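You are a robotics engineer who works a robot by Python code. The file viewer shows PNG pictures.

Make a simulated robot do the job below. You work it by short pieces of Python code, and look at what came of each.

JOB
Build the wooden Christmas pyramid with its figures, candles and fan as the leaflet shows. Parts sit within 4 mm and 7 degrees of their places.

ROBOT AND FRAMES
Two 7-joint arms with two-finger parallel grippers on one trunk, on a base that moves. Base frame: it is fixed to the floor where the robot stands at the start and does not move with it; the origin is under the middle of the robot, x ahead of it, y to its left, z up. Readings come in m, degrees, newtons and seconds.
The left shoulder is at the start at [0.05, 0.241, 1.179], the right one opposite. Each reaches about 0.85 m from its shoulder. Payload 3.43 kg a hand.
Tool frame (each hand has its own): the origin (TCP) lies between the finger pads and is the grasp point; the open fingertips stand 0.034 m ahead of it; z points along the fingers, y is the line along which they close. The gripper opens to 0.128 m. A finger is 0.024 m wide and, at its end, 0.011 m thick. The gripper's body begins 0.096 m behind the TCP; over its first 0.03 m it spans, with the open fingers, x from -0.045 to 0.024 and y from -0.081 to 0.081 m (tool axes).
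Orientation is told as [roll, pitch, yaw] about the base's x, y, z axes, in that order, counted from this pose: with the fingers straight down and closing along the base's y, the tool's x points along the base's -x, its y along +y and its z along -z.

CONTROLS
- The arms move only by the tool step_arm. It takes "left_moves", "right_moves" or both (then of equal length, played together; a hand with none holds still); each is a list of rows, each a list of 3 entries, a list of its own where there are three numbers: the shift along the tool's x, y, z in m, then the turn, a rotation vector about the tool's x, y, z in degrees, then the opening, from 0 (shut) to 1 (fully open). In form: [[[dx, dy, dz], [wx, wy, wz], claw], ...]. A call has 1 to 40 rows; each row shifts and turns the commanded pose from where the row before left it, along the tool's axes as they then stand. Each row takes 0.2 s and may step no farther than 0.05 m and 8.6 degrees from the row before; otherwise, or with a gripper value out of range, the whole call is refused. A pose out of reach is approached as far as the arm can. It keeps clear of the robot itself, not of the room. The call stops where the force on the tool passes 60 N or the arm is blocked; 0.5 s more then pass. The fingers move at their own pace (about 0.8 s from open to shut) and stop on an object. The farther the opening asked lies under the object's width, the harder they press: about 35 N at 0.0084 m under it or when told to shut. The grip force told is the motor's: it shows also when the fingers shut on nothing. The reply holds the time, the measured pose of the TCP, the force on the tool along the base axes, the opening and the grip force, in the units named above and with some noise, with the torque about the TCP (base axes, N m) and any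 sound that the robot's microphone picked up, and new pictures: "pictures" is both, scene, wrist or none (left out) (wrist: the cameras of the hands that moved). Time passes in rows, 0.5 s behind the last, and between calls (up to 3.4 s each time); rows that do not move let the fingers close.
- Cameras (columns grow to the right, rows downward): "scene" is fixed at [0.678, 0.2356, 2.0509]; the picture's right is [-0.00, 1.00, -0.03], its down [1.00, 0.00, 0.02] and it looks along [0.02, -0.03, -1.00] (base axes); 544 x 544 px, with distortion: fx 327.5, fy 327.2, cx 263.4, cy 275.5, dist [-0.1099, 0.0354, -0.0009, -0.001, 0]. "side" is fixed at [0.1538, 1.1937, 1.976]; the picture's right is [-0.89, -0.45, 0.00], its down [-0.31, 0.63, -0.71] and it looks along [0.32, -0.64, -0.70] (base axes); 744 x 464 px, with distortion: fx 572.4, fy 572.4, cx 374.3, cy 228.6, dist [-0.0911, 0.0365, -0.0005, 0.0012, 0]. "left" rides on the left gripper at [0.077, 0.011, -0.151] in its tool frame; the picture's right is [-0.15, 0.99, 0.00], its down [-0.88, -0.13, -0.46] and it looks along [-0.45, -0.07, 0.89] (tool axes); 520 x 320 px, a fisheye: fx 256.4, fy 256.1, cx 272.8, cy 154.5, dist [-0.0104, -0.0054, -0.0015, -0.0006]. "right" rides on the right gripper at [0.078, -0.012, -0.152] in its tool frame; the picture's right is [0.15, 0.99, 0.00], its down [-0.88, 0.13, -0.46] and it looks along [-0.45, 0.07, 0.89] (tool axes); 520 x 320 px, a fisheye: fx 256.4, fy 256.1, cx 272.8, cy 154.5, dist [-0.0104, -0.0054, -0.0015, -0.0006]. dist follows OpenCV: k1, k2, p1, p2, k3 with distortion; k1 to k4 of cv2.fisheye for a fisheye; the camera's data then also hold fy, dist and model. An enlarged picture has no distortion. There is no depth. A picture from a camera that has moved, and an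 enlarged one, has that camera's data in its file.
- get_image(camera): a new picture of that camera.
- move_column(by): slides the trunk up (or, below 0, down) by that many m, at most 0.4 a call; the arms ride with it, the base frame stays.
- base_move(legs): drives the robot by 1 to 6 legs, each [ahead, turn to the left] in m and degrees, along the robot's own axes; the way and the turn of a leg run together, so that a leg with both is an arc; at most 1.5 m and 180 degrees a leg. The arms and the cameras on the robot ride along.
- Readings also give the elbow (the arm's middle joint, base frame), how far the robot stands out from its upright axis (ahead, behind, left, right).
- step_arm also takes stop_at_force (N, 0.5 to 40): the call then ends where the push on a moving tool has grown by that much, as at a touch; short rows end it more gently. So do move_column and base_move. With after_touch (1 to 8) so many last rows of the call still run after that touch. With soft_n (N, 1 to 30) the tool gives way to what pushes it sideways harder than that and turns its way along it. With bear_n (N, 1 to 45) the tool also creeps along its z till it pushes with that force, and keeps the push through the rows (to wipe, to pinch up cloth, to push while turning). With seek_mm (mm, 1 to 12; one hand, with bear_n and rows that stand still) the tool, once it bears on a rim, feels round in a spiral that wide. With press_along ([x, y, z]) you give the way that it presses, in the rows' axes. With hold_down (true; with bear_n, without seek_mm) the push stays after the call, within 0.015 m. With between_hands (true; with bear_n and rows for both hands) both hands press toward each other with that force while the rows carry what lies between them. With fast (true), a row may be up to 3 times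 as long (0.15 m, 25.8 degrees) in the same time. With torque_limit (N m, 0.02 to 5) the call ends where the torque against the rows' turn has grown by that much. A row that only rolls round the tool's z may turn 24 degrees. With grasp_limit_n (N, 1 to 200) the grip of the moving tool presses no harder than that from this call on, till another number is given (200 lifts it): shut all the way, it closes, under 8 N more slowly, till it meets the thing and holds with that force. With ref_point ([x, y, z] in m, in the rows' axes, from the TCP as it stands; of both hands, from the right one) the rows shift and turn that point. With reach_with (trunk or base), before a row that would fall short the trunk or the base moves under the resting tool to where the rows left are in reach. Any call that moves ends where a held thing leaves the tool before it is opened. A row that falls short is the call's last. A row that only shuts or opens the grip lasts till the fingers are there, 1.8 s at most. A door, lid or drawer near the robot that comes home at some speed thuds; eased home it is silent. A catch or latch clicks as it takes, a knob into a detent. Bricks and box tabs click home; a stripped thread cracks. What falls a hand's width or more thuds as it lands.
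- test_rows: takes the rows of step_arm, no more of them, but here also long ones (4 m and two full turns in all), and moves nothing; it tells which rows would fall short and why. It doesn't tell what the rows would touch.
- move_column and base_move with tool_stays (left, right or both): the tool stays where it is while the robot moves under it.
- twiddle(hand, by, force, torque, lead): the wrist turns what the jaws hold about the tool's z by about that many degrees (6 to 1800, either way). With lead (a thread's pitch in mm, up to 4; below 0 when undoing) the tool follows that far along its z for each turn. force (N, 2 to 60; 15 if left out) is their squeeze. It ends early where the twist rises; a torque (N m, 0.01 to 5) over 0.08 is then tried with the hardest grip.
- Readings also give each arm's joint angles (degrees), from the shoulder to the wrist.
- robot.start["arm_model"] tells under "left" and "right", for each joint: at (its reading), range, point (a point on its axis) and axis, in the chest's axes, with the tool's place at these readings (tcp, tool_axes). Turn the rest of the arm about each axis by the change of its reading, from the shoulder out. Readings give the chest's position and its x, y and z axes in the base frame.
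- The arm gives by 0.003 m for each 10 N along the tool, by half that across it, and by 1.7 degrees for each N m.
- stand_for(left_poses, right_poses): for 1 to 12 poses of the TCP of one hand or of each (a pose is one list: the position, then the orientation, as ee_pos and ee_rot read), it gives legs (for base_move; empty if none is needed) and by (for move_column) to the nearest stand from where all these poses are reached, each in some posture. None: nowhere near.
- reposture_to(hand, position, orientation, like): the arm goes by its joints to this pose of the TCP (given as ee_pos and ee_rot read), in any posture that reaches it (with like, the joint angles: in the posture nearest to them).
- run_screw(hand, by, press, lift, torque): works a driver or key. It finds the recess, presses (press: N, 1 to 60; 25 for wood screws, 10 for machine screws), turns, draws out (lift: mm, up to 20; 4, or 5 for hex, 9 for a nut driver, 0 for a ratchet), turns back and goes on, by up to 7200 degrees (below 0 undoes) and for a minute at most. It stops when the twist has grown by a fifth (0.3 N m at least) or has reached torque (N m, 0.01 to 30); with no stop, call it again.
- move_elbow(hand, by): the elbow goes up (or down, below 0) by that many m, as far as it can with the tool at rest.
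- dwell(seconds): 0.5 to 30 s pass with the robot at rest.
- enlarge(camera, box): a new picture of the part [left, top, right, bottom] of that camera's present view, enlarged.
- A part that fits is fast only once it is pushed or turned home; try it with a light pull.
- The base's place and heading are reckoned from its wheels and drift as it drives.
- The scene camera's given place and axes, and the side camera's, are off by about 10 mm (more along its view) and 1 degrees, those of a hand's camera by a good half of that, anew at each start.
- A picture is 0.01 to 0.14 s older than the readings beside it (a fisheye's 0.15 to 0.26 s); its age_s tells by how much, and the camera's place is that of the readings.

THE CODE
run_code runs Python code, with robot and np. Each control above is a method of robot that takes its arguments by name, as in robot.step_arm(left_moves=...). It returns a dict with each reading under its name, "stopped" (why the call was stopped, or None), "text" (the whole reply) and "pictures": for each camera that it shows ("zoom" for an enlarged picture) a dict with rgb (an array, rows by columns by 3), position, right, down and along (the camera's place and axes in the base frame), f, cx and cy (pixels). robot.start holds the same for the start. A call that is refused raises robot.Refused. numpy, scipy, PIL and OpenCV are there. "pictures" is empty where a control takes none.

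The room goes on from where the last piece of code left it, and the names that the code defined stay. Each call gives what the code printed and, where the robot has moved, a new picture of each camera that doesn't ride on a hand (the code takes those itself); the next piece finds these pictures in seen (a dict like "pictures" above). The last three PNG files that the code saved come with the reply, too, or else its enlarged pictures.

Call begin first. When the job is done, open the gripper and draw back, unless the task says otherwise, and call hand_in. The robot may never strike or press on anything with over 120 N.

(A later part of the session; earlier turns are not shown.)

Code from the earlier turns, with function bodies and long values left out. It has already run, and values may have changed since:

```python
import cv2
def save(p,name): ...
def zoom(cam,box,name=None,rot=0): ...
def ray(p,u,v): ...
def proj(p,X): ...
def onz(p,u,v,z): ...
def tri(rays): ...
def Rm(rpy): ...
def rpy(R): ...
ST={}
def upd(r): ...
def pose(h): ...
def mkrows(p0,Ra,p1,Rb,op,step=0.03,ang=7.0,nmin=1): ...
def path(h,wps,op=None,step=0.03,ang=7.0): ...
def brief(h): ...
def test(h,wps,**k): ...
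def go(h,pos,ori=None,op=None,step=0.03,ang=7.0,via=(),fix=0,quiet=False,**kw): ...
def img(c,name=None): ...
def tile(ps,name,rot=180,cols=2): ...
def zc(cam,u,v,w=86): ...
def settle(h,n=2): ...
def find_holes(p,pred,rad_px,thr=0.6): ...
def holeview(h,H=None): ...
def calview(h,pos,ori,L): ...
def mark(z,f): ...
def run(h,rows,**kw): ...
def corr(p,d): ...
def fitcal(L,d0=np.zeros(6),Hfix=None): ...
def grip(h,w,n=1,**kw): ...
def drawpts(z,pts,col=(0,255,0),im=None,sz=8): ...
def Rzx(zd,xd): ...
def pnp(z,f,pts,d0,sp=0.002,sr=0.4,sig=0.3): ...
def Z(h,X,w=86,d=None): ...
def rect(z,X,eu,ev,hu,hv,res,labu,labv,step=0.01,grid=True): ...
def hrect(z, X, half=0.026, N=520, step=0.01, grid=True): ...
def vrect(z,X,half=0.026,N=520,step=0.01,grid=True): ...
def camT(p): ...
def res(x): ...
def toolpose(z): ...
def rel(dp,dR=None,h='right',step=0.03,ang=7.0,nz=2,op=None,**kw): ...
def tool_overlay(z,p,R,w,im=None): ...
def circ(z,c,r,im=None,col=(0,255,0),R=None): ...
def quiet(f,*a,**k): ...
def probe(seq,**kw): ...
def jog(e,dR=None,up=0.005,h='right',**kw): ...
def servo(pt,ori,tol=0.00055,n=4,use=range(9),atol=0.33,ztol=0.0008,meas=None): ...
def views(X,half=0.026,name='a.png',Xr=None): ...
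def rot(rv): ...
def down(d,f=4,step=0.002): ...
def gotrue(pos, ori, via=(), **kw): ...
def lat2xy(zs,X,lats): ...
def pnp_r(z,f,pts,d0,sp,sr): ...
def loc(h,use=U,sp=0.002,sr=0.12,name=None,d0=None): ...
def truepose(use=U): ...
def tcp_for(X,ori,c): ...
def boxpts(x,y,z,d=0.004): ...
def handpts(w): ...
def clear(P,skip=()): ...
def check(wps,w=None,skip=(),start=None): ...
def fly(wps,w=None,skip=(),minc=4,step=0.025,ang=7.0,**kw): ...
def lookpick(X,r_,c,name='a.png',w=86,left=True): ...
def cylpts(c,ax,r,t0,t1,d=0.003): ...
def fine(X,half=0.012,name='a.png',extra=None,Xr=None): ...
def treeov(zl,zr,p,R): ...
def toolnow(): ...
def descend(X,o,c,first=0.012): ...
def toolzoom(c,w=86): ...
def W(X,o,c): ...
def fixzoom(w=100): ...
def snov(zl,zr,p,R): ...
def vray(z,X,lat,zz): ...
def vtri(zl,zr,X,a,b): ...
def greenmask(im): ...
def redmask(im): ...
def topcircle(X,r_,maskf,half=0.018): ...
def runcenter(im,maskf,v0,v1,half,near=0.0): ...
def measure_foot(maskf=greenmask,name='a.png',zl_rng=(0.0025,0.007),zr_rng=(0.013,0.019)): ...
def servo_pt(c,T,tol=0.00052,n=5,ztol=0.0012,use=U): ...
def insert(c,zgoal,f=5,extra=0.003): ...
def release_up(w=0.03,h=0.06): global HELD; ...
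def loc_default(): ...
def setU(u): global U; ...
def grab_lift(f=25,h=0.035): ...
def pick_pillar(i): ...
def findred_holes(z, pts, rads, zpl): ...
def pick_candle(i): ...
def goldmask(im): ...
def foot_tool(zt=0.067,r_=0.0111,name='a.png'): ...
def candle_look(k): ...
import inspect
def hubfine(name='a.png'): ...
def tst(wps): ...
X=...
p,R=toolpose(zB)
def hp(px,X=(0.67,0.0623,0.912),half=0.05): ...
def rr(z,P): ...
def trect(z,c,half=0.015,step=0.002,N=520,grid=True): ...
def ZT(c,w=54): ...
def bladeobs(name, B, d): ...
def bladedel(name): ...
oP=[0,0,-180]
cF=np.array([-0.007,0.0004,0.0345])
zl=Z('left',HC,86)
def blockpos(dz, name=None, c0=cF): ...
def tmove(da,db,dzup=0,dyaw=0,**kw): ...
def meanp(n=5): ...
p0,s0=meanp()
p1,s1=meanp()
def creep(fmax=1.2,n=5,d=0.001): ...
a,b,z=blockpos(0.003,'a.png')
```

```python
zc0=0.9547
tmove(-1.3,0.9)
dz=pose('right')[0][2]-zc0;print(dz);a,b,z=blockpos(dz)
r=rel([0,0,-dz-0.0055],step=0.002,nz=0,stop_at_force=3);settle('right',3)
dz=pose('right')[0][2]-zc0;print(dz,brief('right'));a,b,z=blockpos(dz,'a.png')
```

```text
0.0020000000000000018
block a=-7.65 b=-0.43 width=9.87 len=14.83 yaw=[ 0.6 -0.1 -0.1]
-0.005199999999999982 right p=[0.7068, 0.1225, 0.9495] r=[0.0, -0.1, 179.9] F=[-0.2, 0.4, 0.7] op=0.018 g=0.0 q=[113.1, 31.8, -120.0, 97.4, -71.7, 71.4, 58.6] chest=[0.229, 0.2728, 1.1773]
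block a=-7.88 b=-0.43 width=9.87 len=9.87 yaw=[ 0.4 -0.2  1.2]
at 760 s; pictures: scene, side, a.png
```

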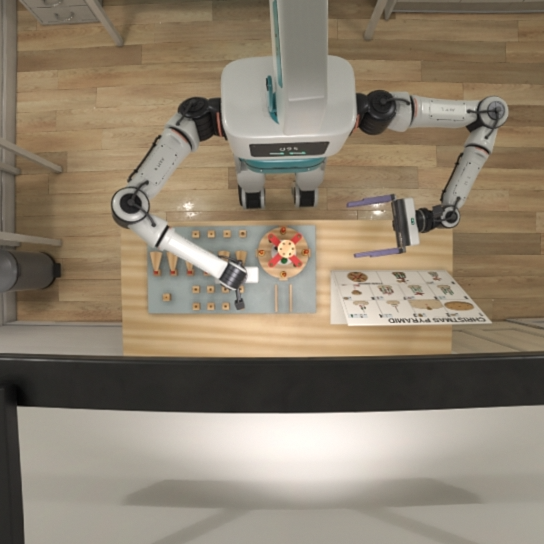

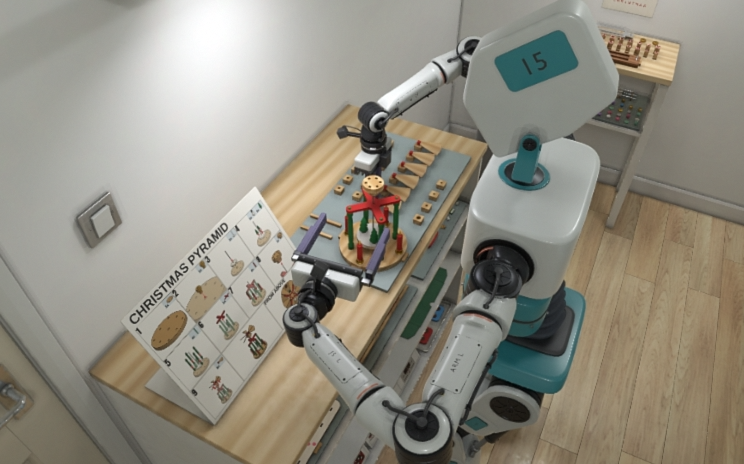

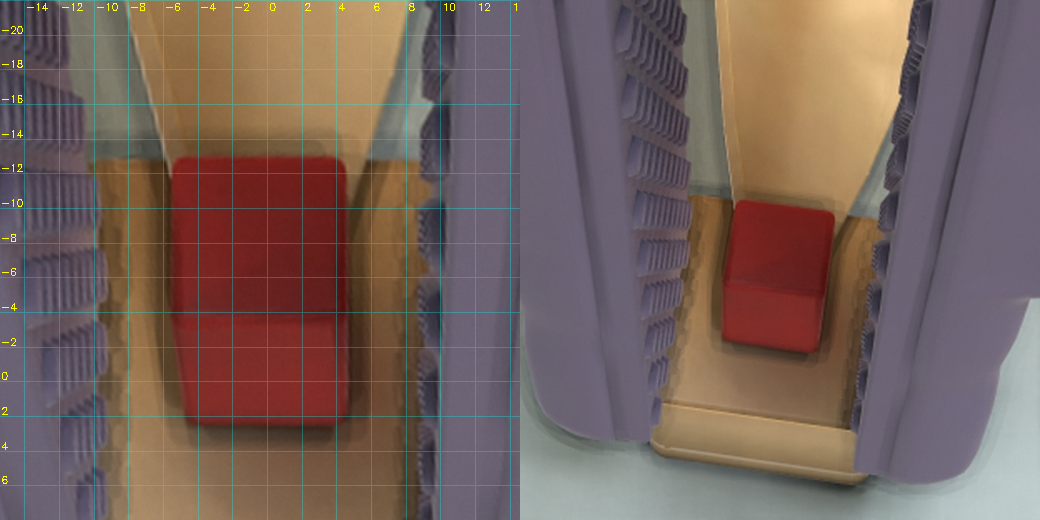

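```python
tmove(-0.8,0)
dz=pose('right')[0][2]-zc0;print(dz);a,b,z0=blockpos(dz)
grip('right',0.0,1,grasp_limit_n=12);settle('right',3);print(brief('right'))
zg=ZT(cF+[-0.02,0,0],100)
a,b,z1=blockpos(dz)
r=rel([0,0,0.006],step=0.001,nz=0,stop_at_force=5);settle('right',3);print(brief('right'))
a,b,z2=blockpos(dz)
zg2=ZT(cF+[-0.02,0,0],100)
tile([z1,z2,zg,zg2],'a.png')
```

```text
-0.005099999999999993
block a=-6.90 b=-0.36 width=9.84 len=9.92 yaw=[ 0.6 -0.  -7.7]
right p=[0.7053, 0.1236, 0.9496] r=[0.0, -0.1, 179.9] F=[-0.1, 0.3, 0.1] op=0.0091 g=20.6 q=[113.1, 31.9, -120.0, 97.6, -71.8, 71.3, 58.8] chest=[0.229, 0.2729, 1.1773]
block a=-6.90 b=-0.67 width=8.57 len=9.63 yaw=[-1.1  0.1  2. ]
right p=[0.7044, 0.1251, 0.9561] r=[0.0, -0.1, 179.9] F=[0.0, -0.5, 0.1] op=0.0091 g=20.9 q=[113.7, 32.0, -119.6, 97.6, -71.3, 72.0, 58.6] chest=[0.229, 0.2728, 1.1773]
block a=-6.90 b=-0.67 width=8.57 len=9.69 yaw=[-1.1  0.4  2.4]
at 766 s; pictures: scene, side, a.png
```

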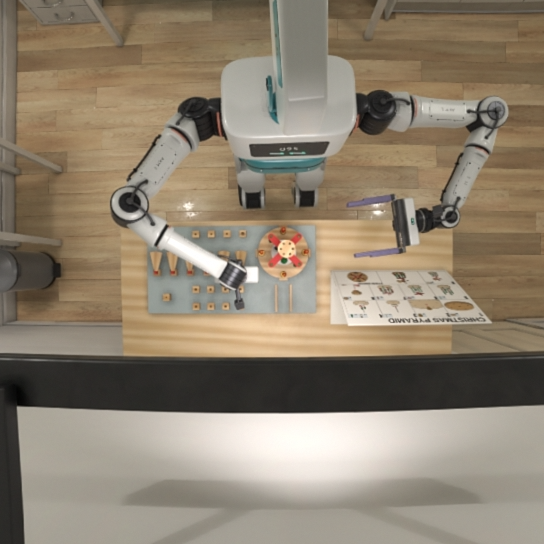

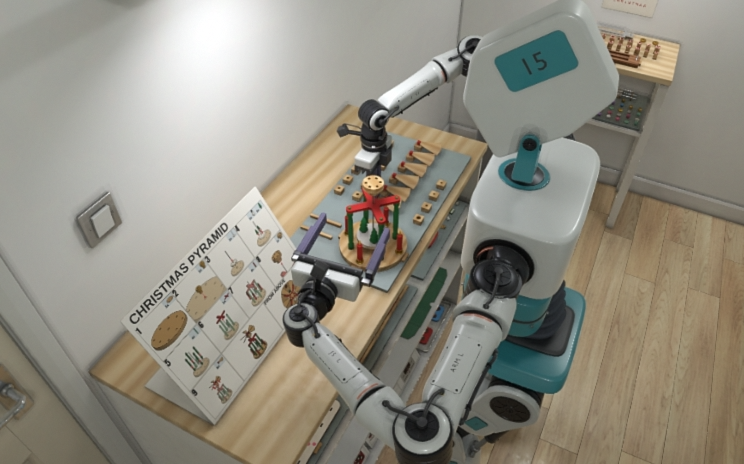

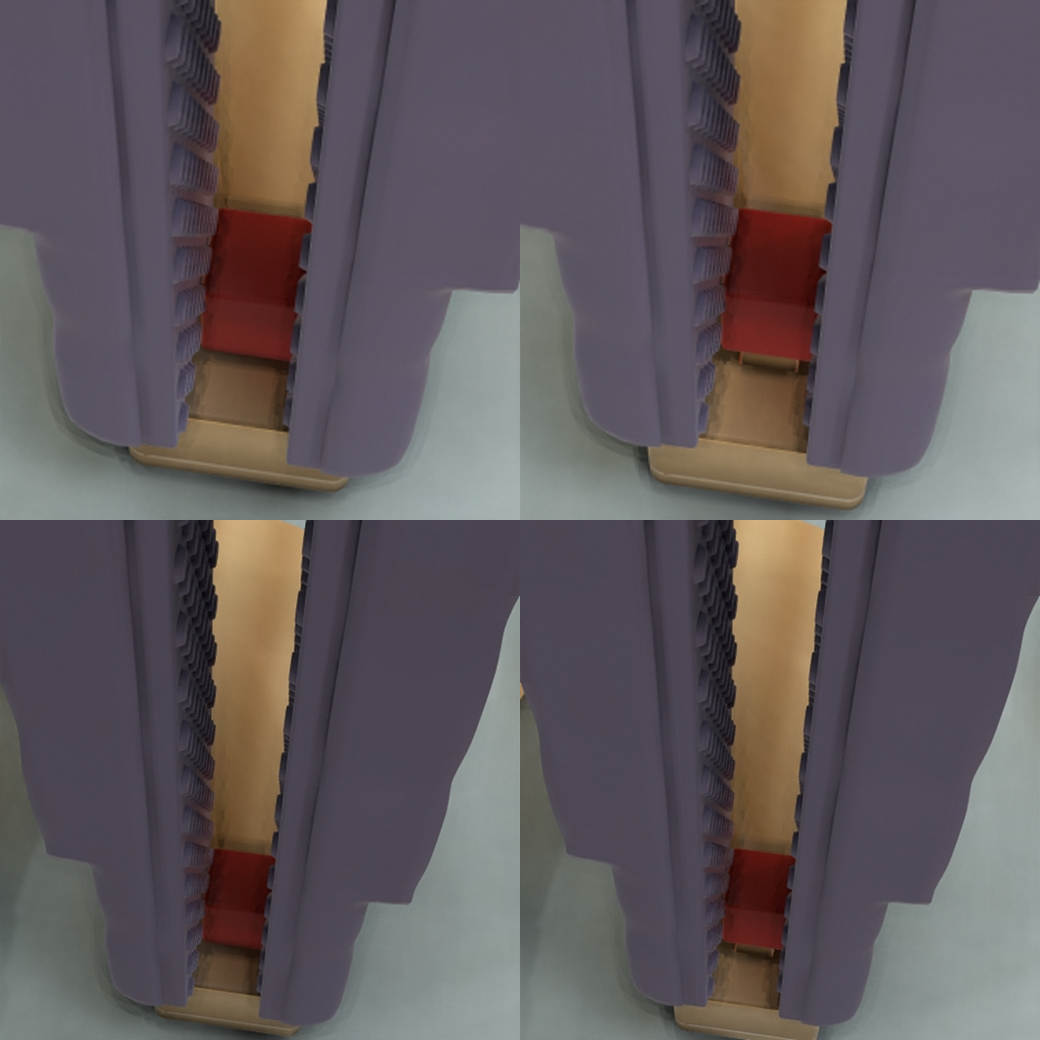

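```python
r=rel([0,0,0.010],step=0.001,nz=0,stop_at_force=5);settle('right',3);print(brief('right'))
a,b,z3=blockpos(dz)
def bladepts(cTop):
    # tool frame points of a held blade; vane toward tool -x, upper edge on tool +y
    P=[boxpts((cTop[0]-.005,cTop[0]+.005),(cTop[1]-.005,cTop[1]+.005),(cTop[2],cTop[2]+.012),.003),boxpts((cTop[0]-.003,cTop[0]+.003),(cTop[1]-.003,cTop[1]+.003),(cTop[2]+.012,cTop[2]+.023),.002)]
    for s in np.arange(0.005,0.075,0.004):
        h=0.0053+0.253*(s-0.005)
        for q in np.linspace(-h,h,9):
            for e in(-.0013,.0013): P.append([[cTop[0]-s,cTop[1]+q*0.906,cTop[2]+0.006-q*0.423+e]])
    return np.vstack(P)
cK=np.array([-0.0069,0.0004,0.0345-0.0051]);HELD=bladepts(cK);bladedel('B0')
rel([0,-0.01,0.03],step=0.005,nz=2)
a,b,z4=blockpos(dz)
p,_=pose('right')
fly([(p+[0.02,-0.02,0.05],oP),([0.73,0.11,1.17],oP),([0.72,0.19,1.185],oP)],step=0.015)
a,b,z5=blockpos(dz)
p,R=toolpose(z5);X=p+R@(cK+[-0.01,0,0.01]);zl=Z('left',X,60)
tile([z3,z4,z5,vrect(zl,X,0.03,step=0.005)],'a.png')
```

```text
right p=[0.7072, 0.1238, 0.9661] r=[0.0, 0.0, 179.9] F=[-0.3, 0.1, -0.8] op=0.0091 g=20.6 q=[114.6, 32.1, -118.9, 97.2, -70.4, 73.4, 58.2] chest=[0.229, 0.2728, 1.1773]
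block a=-6.90 b=-0.69 width=8.54 len=9.87 yaw=[-1.1 -0.   1.7]
Traceback (most recent call last):
  File "code136", line 13, in <module>
    a,b,z4=blockpos(dz)
           ~~~~~~~~^^^^
  File "code131", line 8, in blockpos
    rows=np.arange(y+20,y+150);L=np.array([np.where(m[r])[0].min() for r in rows]);Rr=np.array([np.where(m[r])[0].max()+1 for r in rows])
                                           ~~~~~~~~~~~~~~~~~~~~~^^
ValueError: zero-size array to reduction operation minimum which has no identity
at 771 s; pictures: scene, side, 1833_zoom.png, 1836_zoom.png
```

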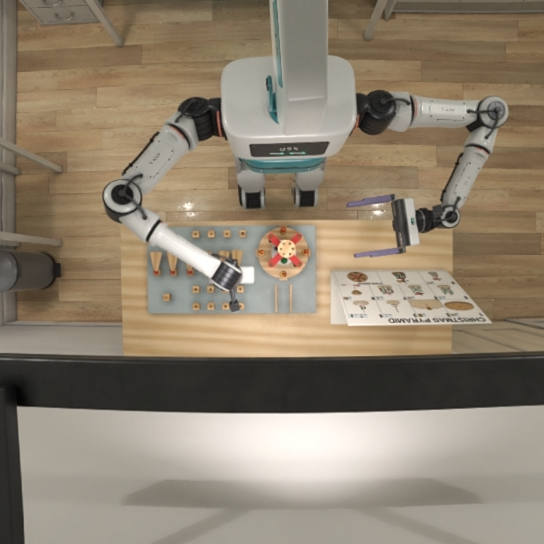

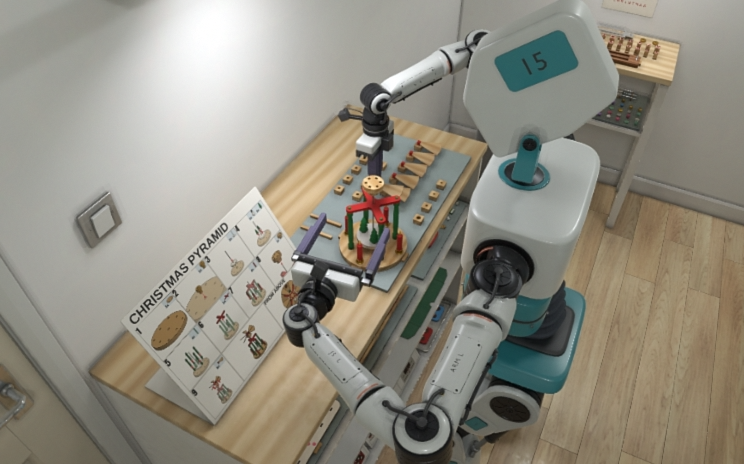

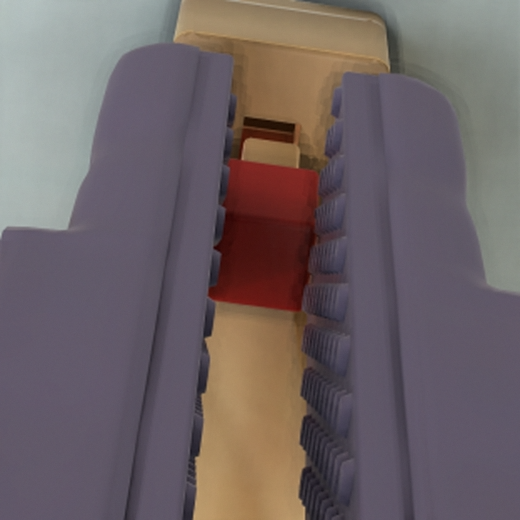

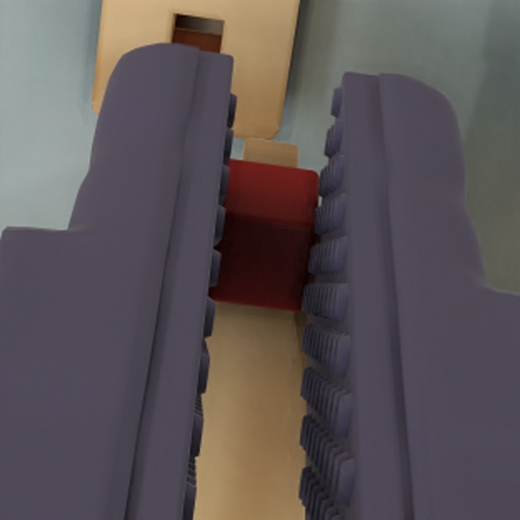

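```python
p,_=pose('right')
fly([(p+[0.02,-0.02,0.05],oP),([0.73,0.11,1.17],oP),([0.72,0.19,1.185],oP)],step=0.015)
z5=ZT(cK)
p,R=toolpose(z5);X=p+R@(cK+[-0.01,0,0.01]);zl=Z('left',X,60)
print(p+R@cK)
tile([trect(z5,cK+[0,0,0.012]),vrect(zl,X,0.025,step=0.005)],'a.png')
```

```text
clear [(np.float64(42.9), 'B1v3'), (np.float64(71.9), 'C7'), (np.float64(42.1), 'hubon')]
right p=[0.7193, 0.1884, 1.1828] r=[0.0, -0.2, 179.9] F=[0.0, -0.1, 0.0] op=0.0091 g=20.9 q=[128.9, 16.5, -107.5, 70.2, -53.4, 98.3, 51.8] chest=[0.2286, 0.2726, 1.1796]
[0.7123 0.19   1.1542]
at 776 s; pictures: scene, side, a.png
```

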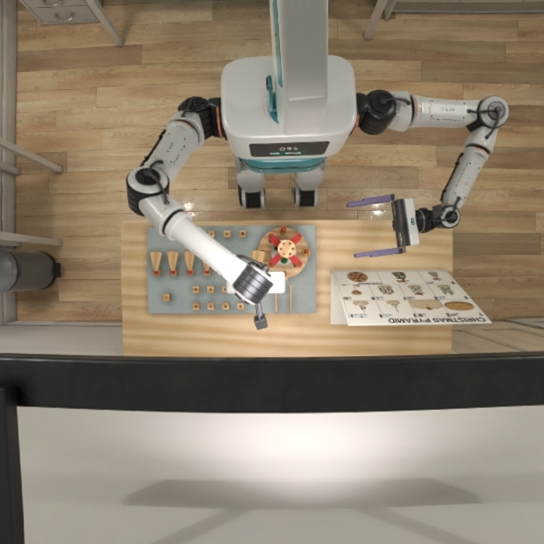

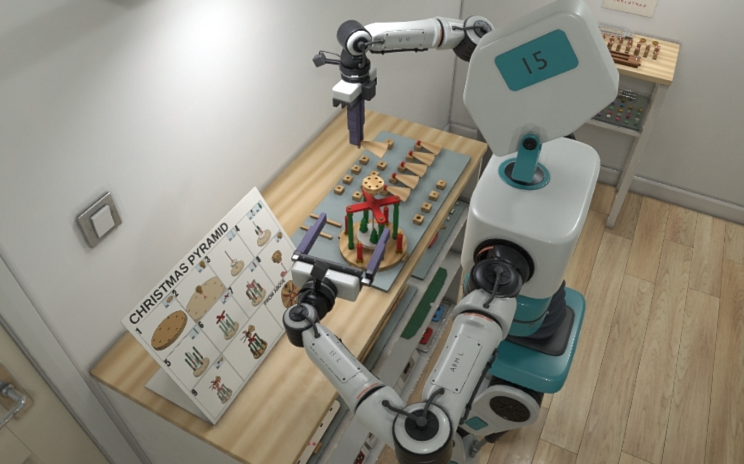

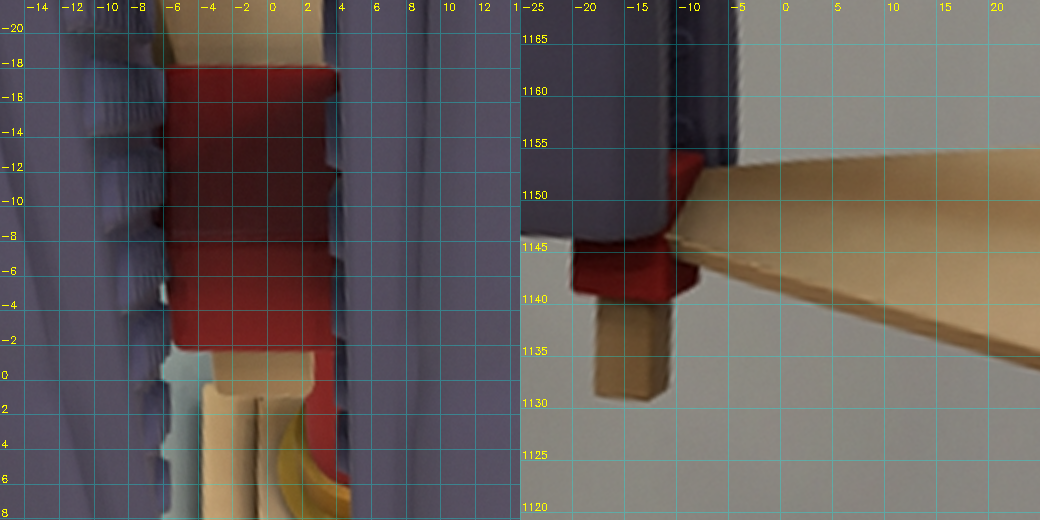

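```python
from scipy.optimize import least_squares
HUB=np.array([0.6345,0.2700,1.1148,0.0])  # centre, top z, turn (deg)
def hole(d,H=None):
    H=HUB if H is None else H;a=np.radians(d+H[3]);return H[:3]+0.017*np.array([np.cos(a),np.sin(a),0])
LP=0.023
def tipc(): return cK+[0,0,LP]
dB=-90
oB=[0,0,dB]
fly([([0.68,0.20,1.19],[0,0,-135]),W(hole(dB)+[0,0,0.025],oB,tipc()),W(hole(dB)+[0,0,0.010],oB,tipc())],step=0.012,ang=5)
zr=Z('right',HUB[:3],70);zl=Z('left',hole(dB),54)
p,R=toolpose(zr);print(p+R@tipc(),rpy(R))
tile([hrect(zr,HUB[:3],0.03,step=0.005),vrect(zl,hole(dB),0.025,step=0.005),zr,zl['rgb']],'a.png')
```

```text
clear [(np.float64(42.2), 'hubon'), (np.float64(24.9), 'hubon'), (np.float64(10.3), 'hubon')]
right p=[0.6356, 0.2606, 1.1786] r=[0.1, -0.1, -90.1] F=[0.5, 1.0, 0.3] op=0.0091 g=20.8 q=[123.4, 13.8, -89.7, 84.0, -58.4, 101.1, -15.4] chest=[0.2287, 0.2729, 1.179]
[0.6361 0.253  1.125 ] [  0.0741  -0.1126 -90.1188]
at 781 s; pictures: scene, side, a.png
```

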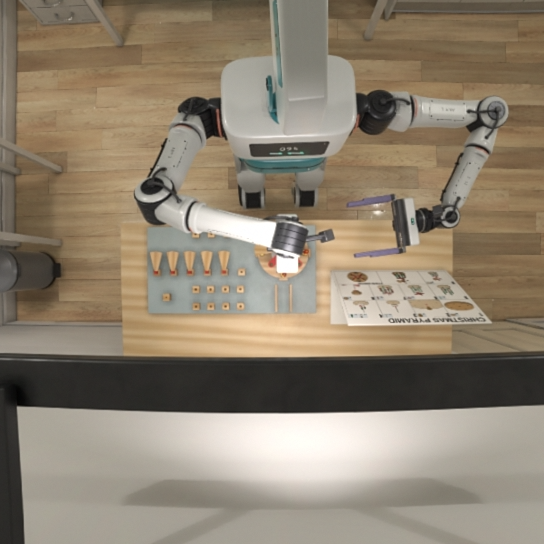

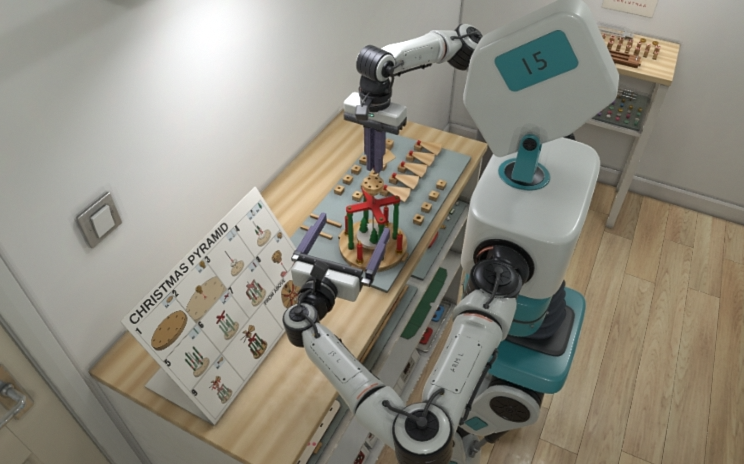

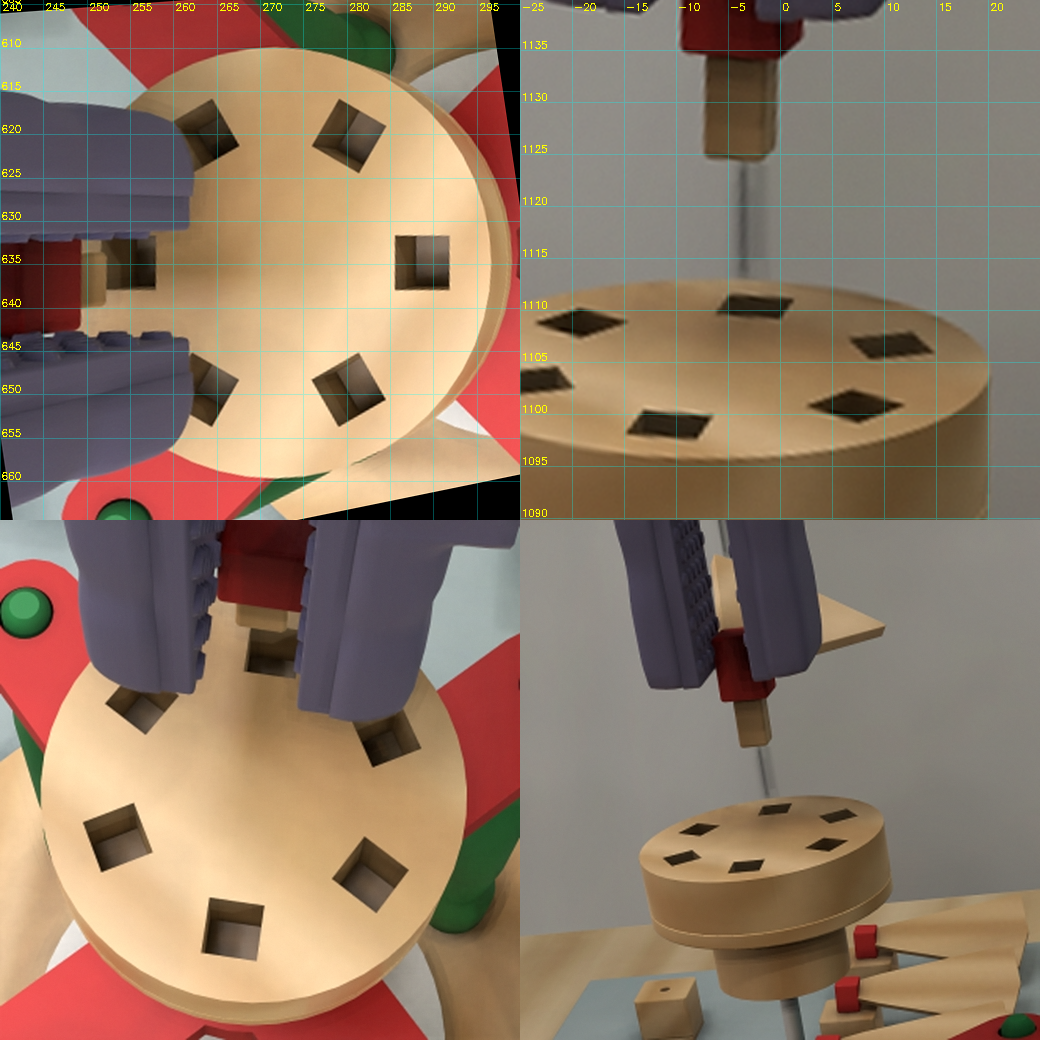

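```python
from scipy.ndimage import map_coordinates
def hubedges(H,side,ds):
    P=[];Nn=[];I=[]
    for d in ds:
        a=np.radians(d+H[3]);e=np.array([np.cos(a),np.sin(a),0]);t=np.array([-e[1],e[0],0]);c=H[:3]+0.017*e
        for n,m in((e,t),(-e,t),(t,e),(-t,e)):
            for s in np.linspace(-0.0022,0.0022,5): P.append(c+n*side/2+m*s);Nn.append(n);I.append(d)
    return np.array(P),np.array(Nn),np.array(I)
def pj(z,P):
    P=P-z['position'];d=P@z['along'];return np.stack([(P@z['right'])/d*z['f']+z['cx'],(P@z['down'])/d*z['f']+z['cy']],-1)
def samp(im,uv):
    return map_coordinates(im,[uv[...,1],uv[...,0]],order=1,mode='nearest')
FREE=[30,-30,-90,-150,-210,-270]
def hubfit(z,H0,ds=None,fitz=True,show=None):
    ds=FREE if ds is None else ds
    rgb=cv2.GaussianBlur(z['rgb'].astype(np.float32),(0,0),0.8);L=np.log(rgb.sum(2)+20)
    wood=((rgb[...,0]>rgb[...,1]*1.04)&(rgb[...,1]>rgb[...,2]*1.08)&(rgb[...,0]<rgb[...,1]*1.6)).astype(np.float32)
    side=0.0063;best=(-9,None)
    for da in np.arange(-9,9.1,1.5):
        P,Nn,_=hubedges(H0+[0,0,0,da],side,ds)
        g=np.arange(-0.005,0.0051,0.0005);S=np.array([[x,y,0] for x in g for y in g])
        o=pj(z,P[None]+S[:,None]+Nn*0.0005);i=pj(z,P[None]+S[:,None]-Nn*0.0005)
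        sc=(np.clip(samp(L,o)-samp(L,i),-0.1,0.4)*samp(wood,o)).sum(1);k=sc.argmax()
        if sc[k]>best[0]: best=(sc[k],H0+[*S[k],da])
    H=best[1].copy()
    for it,rg in enumerate((0.0009,0.0005,0.0004)):
        P,Nn,I=hubedges(H,side,ds);ts=np.linspace(-rg,rg,41)
        Q=P[:,None]+Nn[:,None]*ts[None,:,None]
        V=np.exp(L);gr=samp(V,pj(z,Q+Nn[:,None]*0.00012))-samp(V,pj(z,Q-Nn[:,None]*0.00012))
        k=gr.argmax(1);out=pj(z,P+Nn*0.0008)
        ok=(k>1)&(k<39)&(gr.max(1)/samp(V,out)>0.08)&(samp(wood,out)>0.9)&(samp(wood,pj(z,P+Nn*0.0016))>0.9)
        uv=pj(z,Q[np.arange(len(P)),k])
        def res(x):
            Hh=np.array([*(x[:3]/1000),x[3]]);P2,N2,_=hubedges(Hh,x[4]/1000,ds)
            D=((uv[:,0]-z['cx'])/z['f'])[:,None]*z['right']+((uv[:,1]-z['cy'])/z['f'])[:,None]*z['down']+z['along']
            Y=z['position']+D*((Hh[2]-z['position'][2])/D[:,2])[:,None]
            return np.r_[(((Y-P2)*N2).sum(1)*1000)[ok],(x[2]-H0[2]*1000)*(0.02 if fitz else 5),(x[4]-6.3)*0.5]
        s=least_squares(res,[*(H[:3]*1000),H[3],side*1000],loss='cauchy',f_scale=0.06);H=np.array([*(s.x[:3]/1000),s.x[3]]);side=s.x[4]/1000
    rr_=res(s.x)[:-2];info=f'n={ok.sum()} med={np.median(np.abs(rr_)):.3f} side={side*1000:.2f}'
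    return H,info,(P[ok])
H,info,Pk=hubfit(zr,HUB);print(H,info)
def pegerr(d,name='a.png',left=True,fitz=True):
    global HUB
    zr=Z('right',HUB[:3],70);H,info,Pk=hubfit(zr,HUB,fitz=fitz);HUB=H
    p,R=toolpose(zr);T=p+R@tipc();e=hole(d)-T
    da=e@R[:,0]*1000;db=-e@R[:,1]*1000;dy=(d+H[3]-rpy(R)[2]+180)%360-180
    print(f'hub {H.round(4)} {info} | move a={da:.2f} b={db:.2f} height={-e[2]*1000:.2f} yaw={dy:.2f} rp={rpy(R)[:2].round(2)}')
    if name:
        z2=Z('right',hole(d),54);p2,R2=toolpose(z2);c=R.T@(hole(d)-p)
        ims=[drawpts(zr,Pk,(0,255,0)),trect(z2,c,0.008,step=0.001)]
        if left:
            zl=Z('left',hole(d),54);ims+=[vrect(zl,hole(d)+[0,0,0.004],0.018,step=0.002)]
        tile(ims,name,cols=3)
    return da,db,-e[2]*1000,dy
da,db,h,dy=pegerr(dB,None)
tmove(da,db,3-h,dy if abs(dy)>0.4 else 0)
da,db,h,dy=pegerr(dB)
```

```text
[ 0.6348  0.2714  1.1138 -0.0789] n=99 med=0.020 side=6.31
hub [ 0.6348  0.2714  1.1138 -0.0735] n=99 med=0.020 side=6.31 | move a=1.40 b=1.30 height=11.20 yaw=0.05 rp=[ 0.07 -0.11]
hub [ 0.6352  0.2719  1.1146 -0.0187] n=80 med=0.020 side=6.33 | move a=-0.11 b=0.58 height=3.20 yaw=0.04 rp=[ 0.24 -0.12]
at 783 s; pictures: scene, side, a.png
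```

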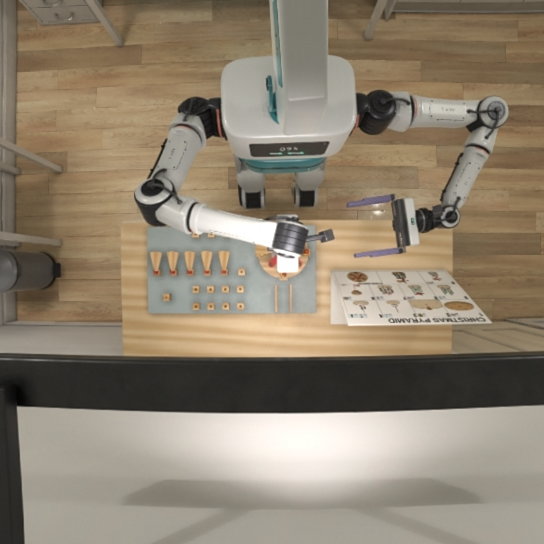

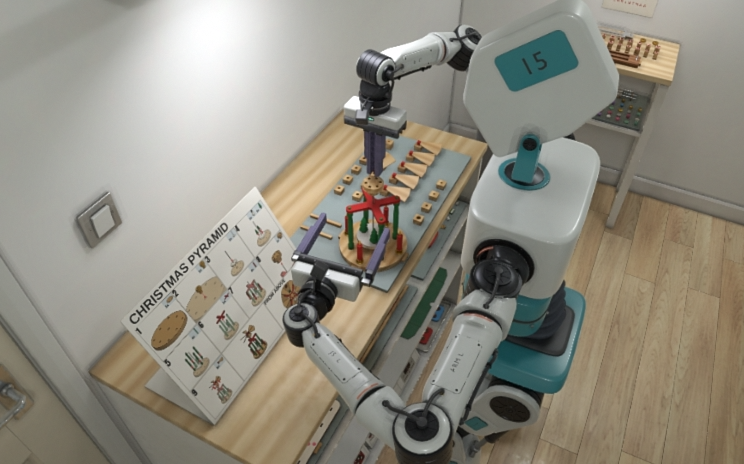

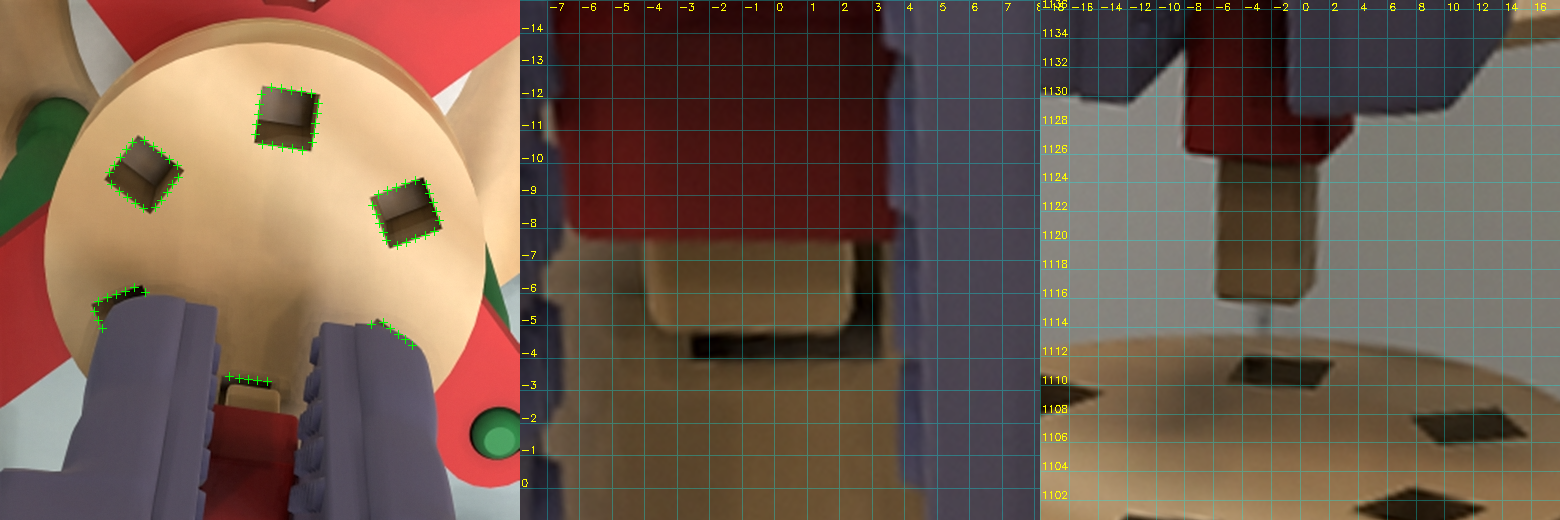

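```python
RH=0.0172
def hole(d,H=None):
    H=HUB if H is None else H;a=np.radians(d+H[3]);return H[:3]+RH*np.array([np.cos(a),np.sin(a),0])
def hubedges(H,side,ds):
    P=[];Nn=[];I=[]
    for d in ds:
        a=np.radians(d+H[3]);e=np.array([np.cos(a),np.sin(a),0]);t=np.array([-e[1],e[0],0]);c=H[:3]+RH*e
        for n,m in((e,t),(-e,t),(t,e),(-t,e)):
            for s in np.linspace(-0.0022,0.0022,5): P.append(c+n*side/2+m*s);Nn.append(n);I.append(d)
    return np.array(P),np.array(Nn),np.array(I)
LP=0.0227;cK=np.array([-0.0067,0.00067,0.0294]);HUB[2]-=0.0025
da,db,h,dy=pegerr(dB,None)
tmove(da if abs(da)>0.5 else 0,db,1.6-h)
da,db,h,dy=pegerr(dB)
```

```text
hub [ 0.6353  0.2712  1.1127 -0.024 ] n=80 med=0.020 side=6.39 | move a=-1.21 b=0.74 height=5.46 yaw=0.04 rp=[ 0.24 -0.12]
hub [ 0.6345  0.2712  1.1124 -0.1222] n=63 med=0.019 side=6.40 | move a=-1.06 b=-0.26 height=1.67 yaw=0.03 rp=[ 0.13 -0.09]
at 784 s; pictures: scene, side, a.png
```

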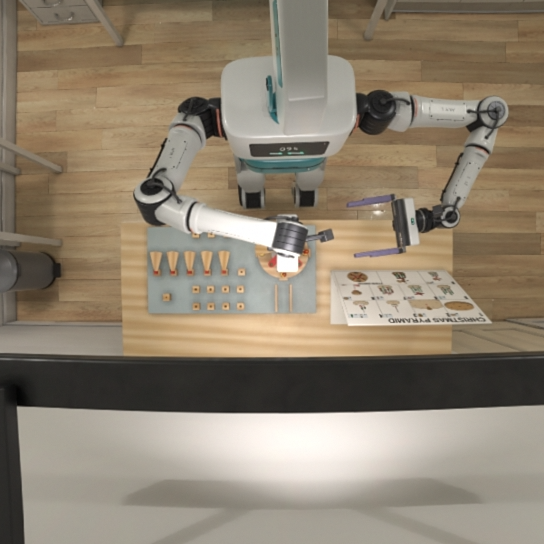

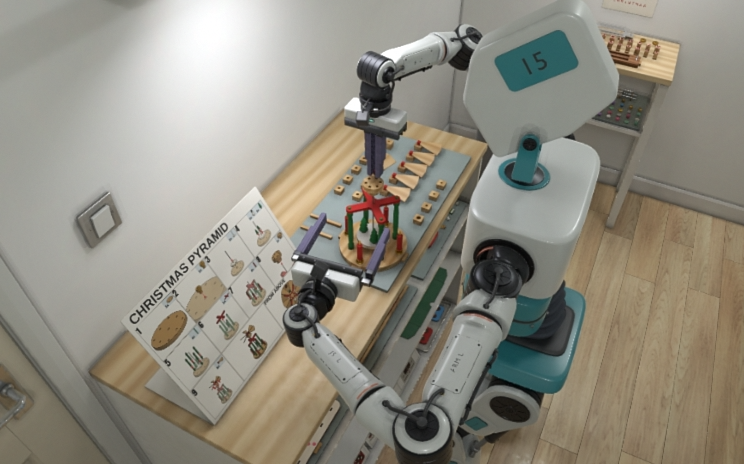

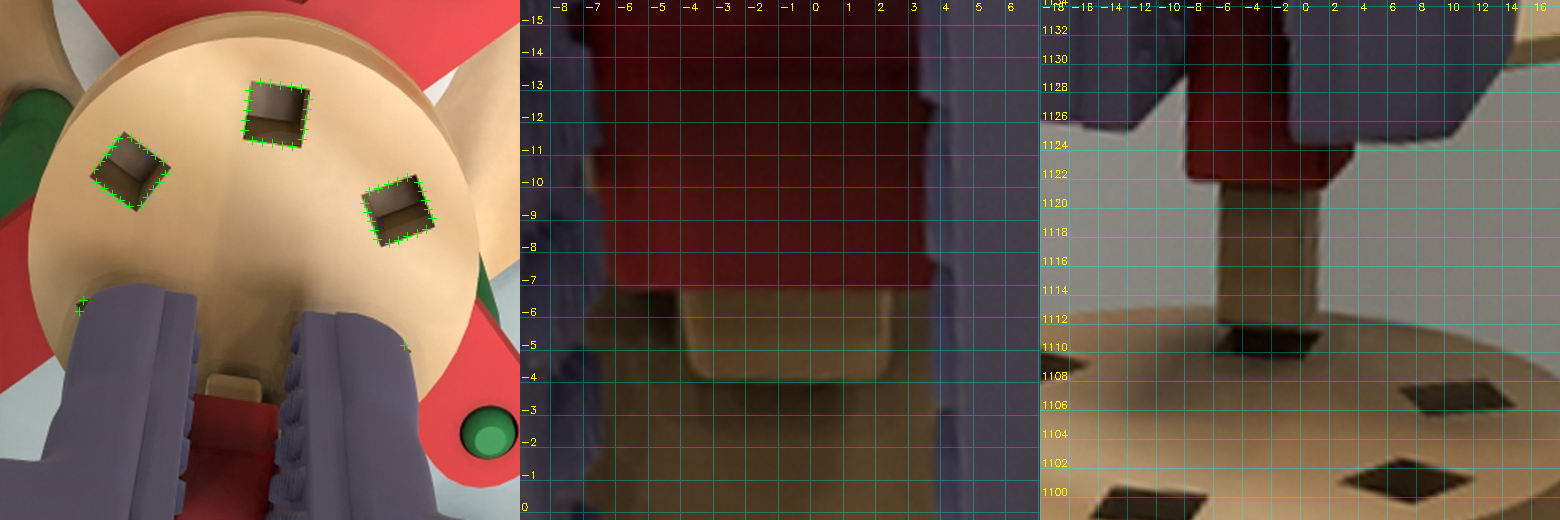

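```python
LP=0.0224;cK=np.array([-0.0063,0.00067,0.0294])
tmove(-1.5,0)
da,db,h,dy=pegerr(dB)
```

```text
hub [ 0.6333  0.2722  1.1128 -0.0791] n=80 med=0.018 side=6.39 | move a=-0.45 b=-0.34 height=2.09 yaw=0.05 rp=[ 0.07 -0.15]
at 785 s; pictures: scene, side, a.png
```

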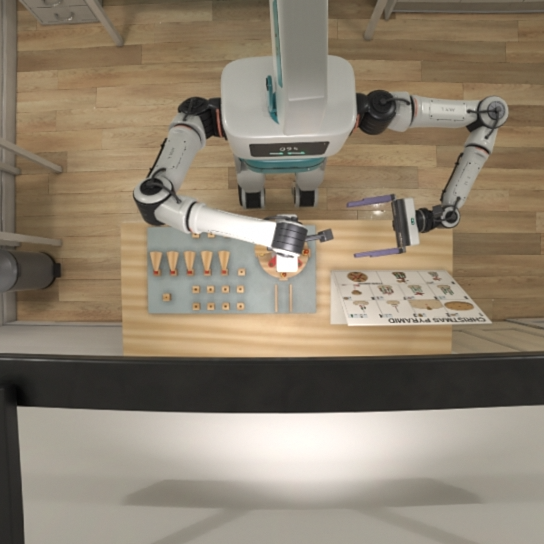

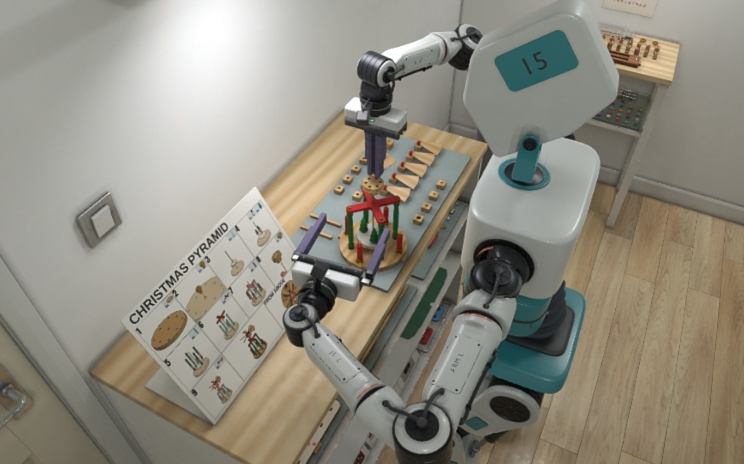

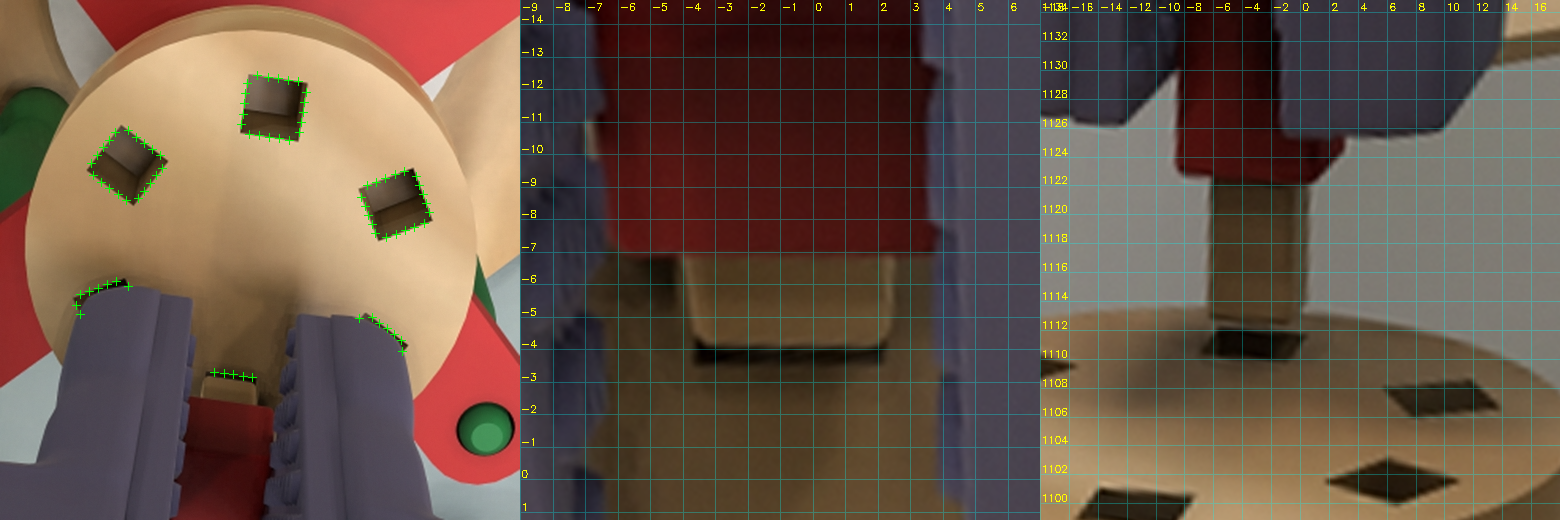

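```python
r=down(0.008,f=2,step=0.001)
da,db,h,dy=pegerr(dB)
```

```text
right p=[0.6326, 0.259, 1.1575] r=[0.1, -0.1, -90.1] F=[-0.3, 0.2, -0.1] op=0.0091 g=20.7 q=[122.4, 14.8, -91.4, 87.4, -59.0, 98.1, -14.3] chest=[0.2287, 0.2729, 1.1789] [-0.01, 0.01, -0.01]
hub [ 0.6334  0.2716  1.1128 -1.0021] n=66 med=0.022 side=6.40 | move a=0.20 b=0.35 height=-6.18 yaw=-0.82 rp=[ 0.11 -0.17]
at 787 s; pictures: scene, side, a.png
```

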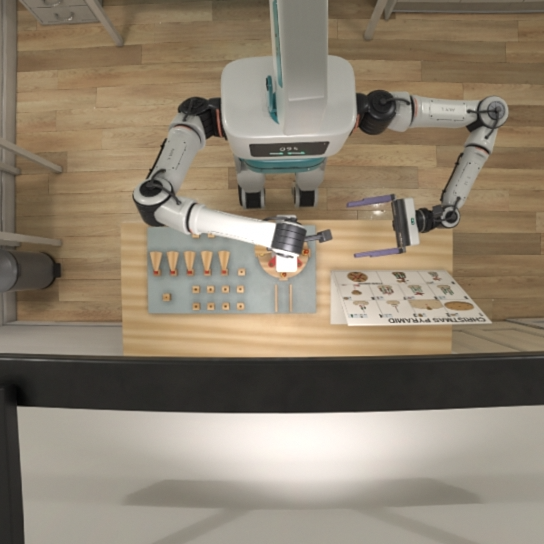

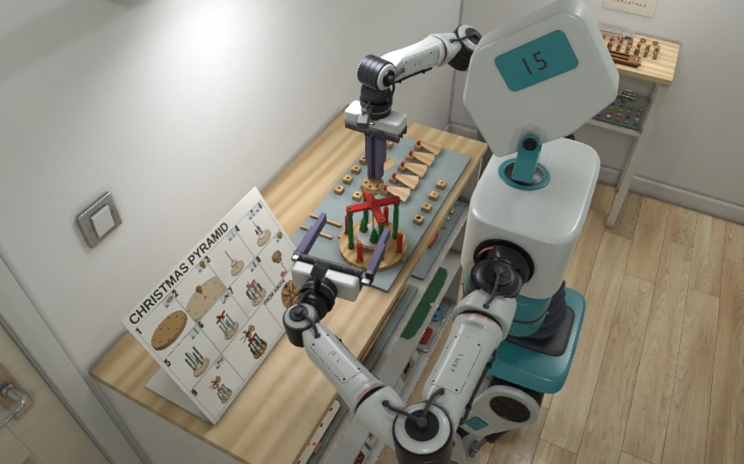

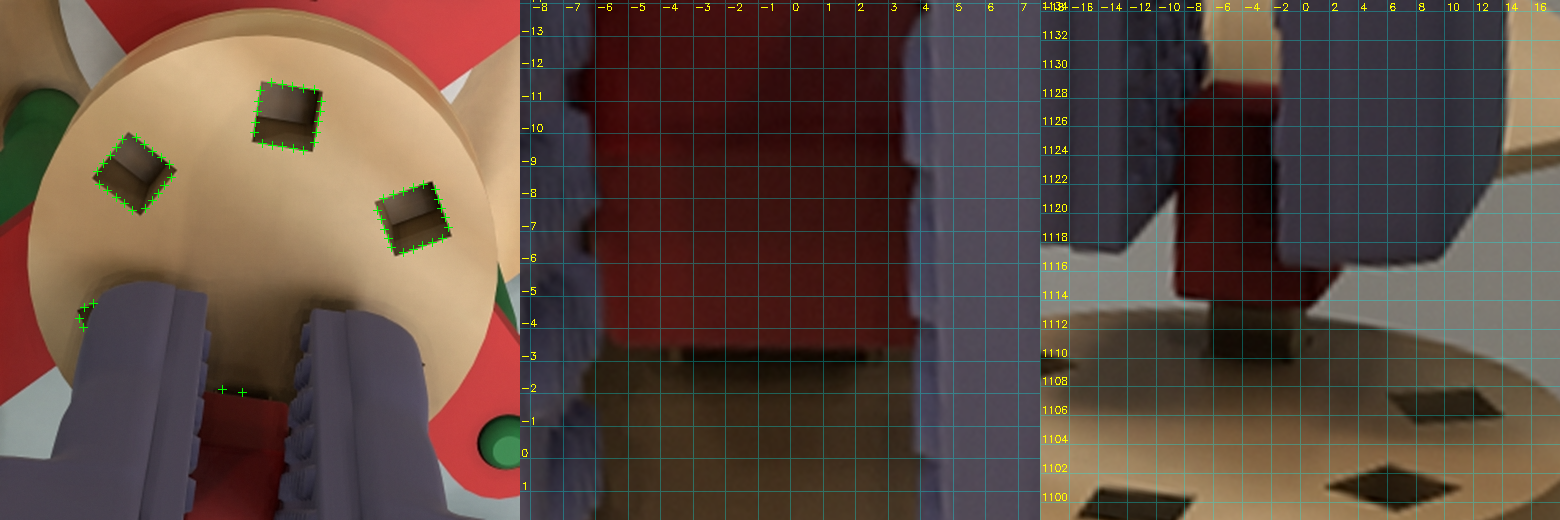

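```python
grip('right',0.0135,1);settle('right',3);print(brief('right'))
zl1=Z('left',hole(dB),54);zr1=Z('right',hole(dB),54)
HELD=None
rel([0,0,0.012],step=0.003,nz=3);print(brief('right'))
zl=Z('left',hole(dB),54);zr=Z('right',hole(dB),100)
tile([vrect(zl1,hole(dB)+[0,0,0.004],0.02,step=0.002),zr1,vrect(zl,hole(dB)+[0,0,0.004],0.02,step=0.002),zr],'a.png')
```

```text
right p=[0.6326, 0.259, 1.1575] r=[0.1, -0.2, -89.7] F=[0.0, -0.4, -0.4] op=0.013 g=0.0 q=[122.4, 14.8, -91.3, 87.4, -59.0, 98.2, -14.8] chest=[0.2287, 0.2729, 1.1789]
right p=[0.632, 0.2588, 1.1696] r=[0.1, -0.2, -89.7] F=[0.7, 0.0, 0.0] op=0.013 g=0.0 q=[123.2, 14.5, -90.6, 86.0, -58.3, 99.6, -15.2] chest=[0.2287, 0.2729, 1.1789]
at 790 s; pictures: scene, side, a.png
```

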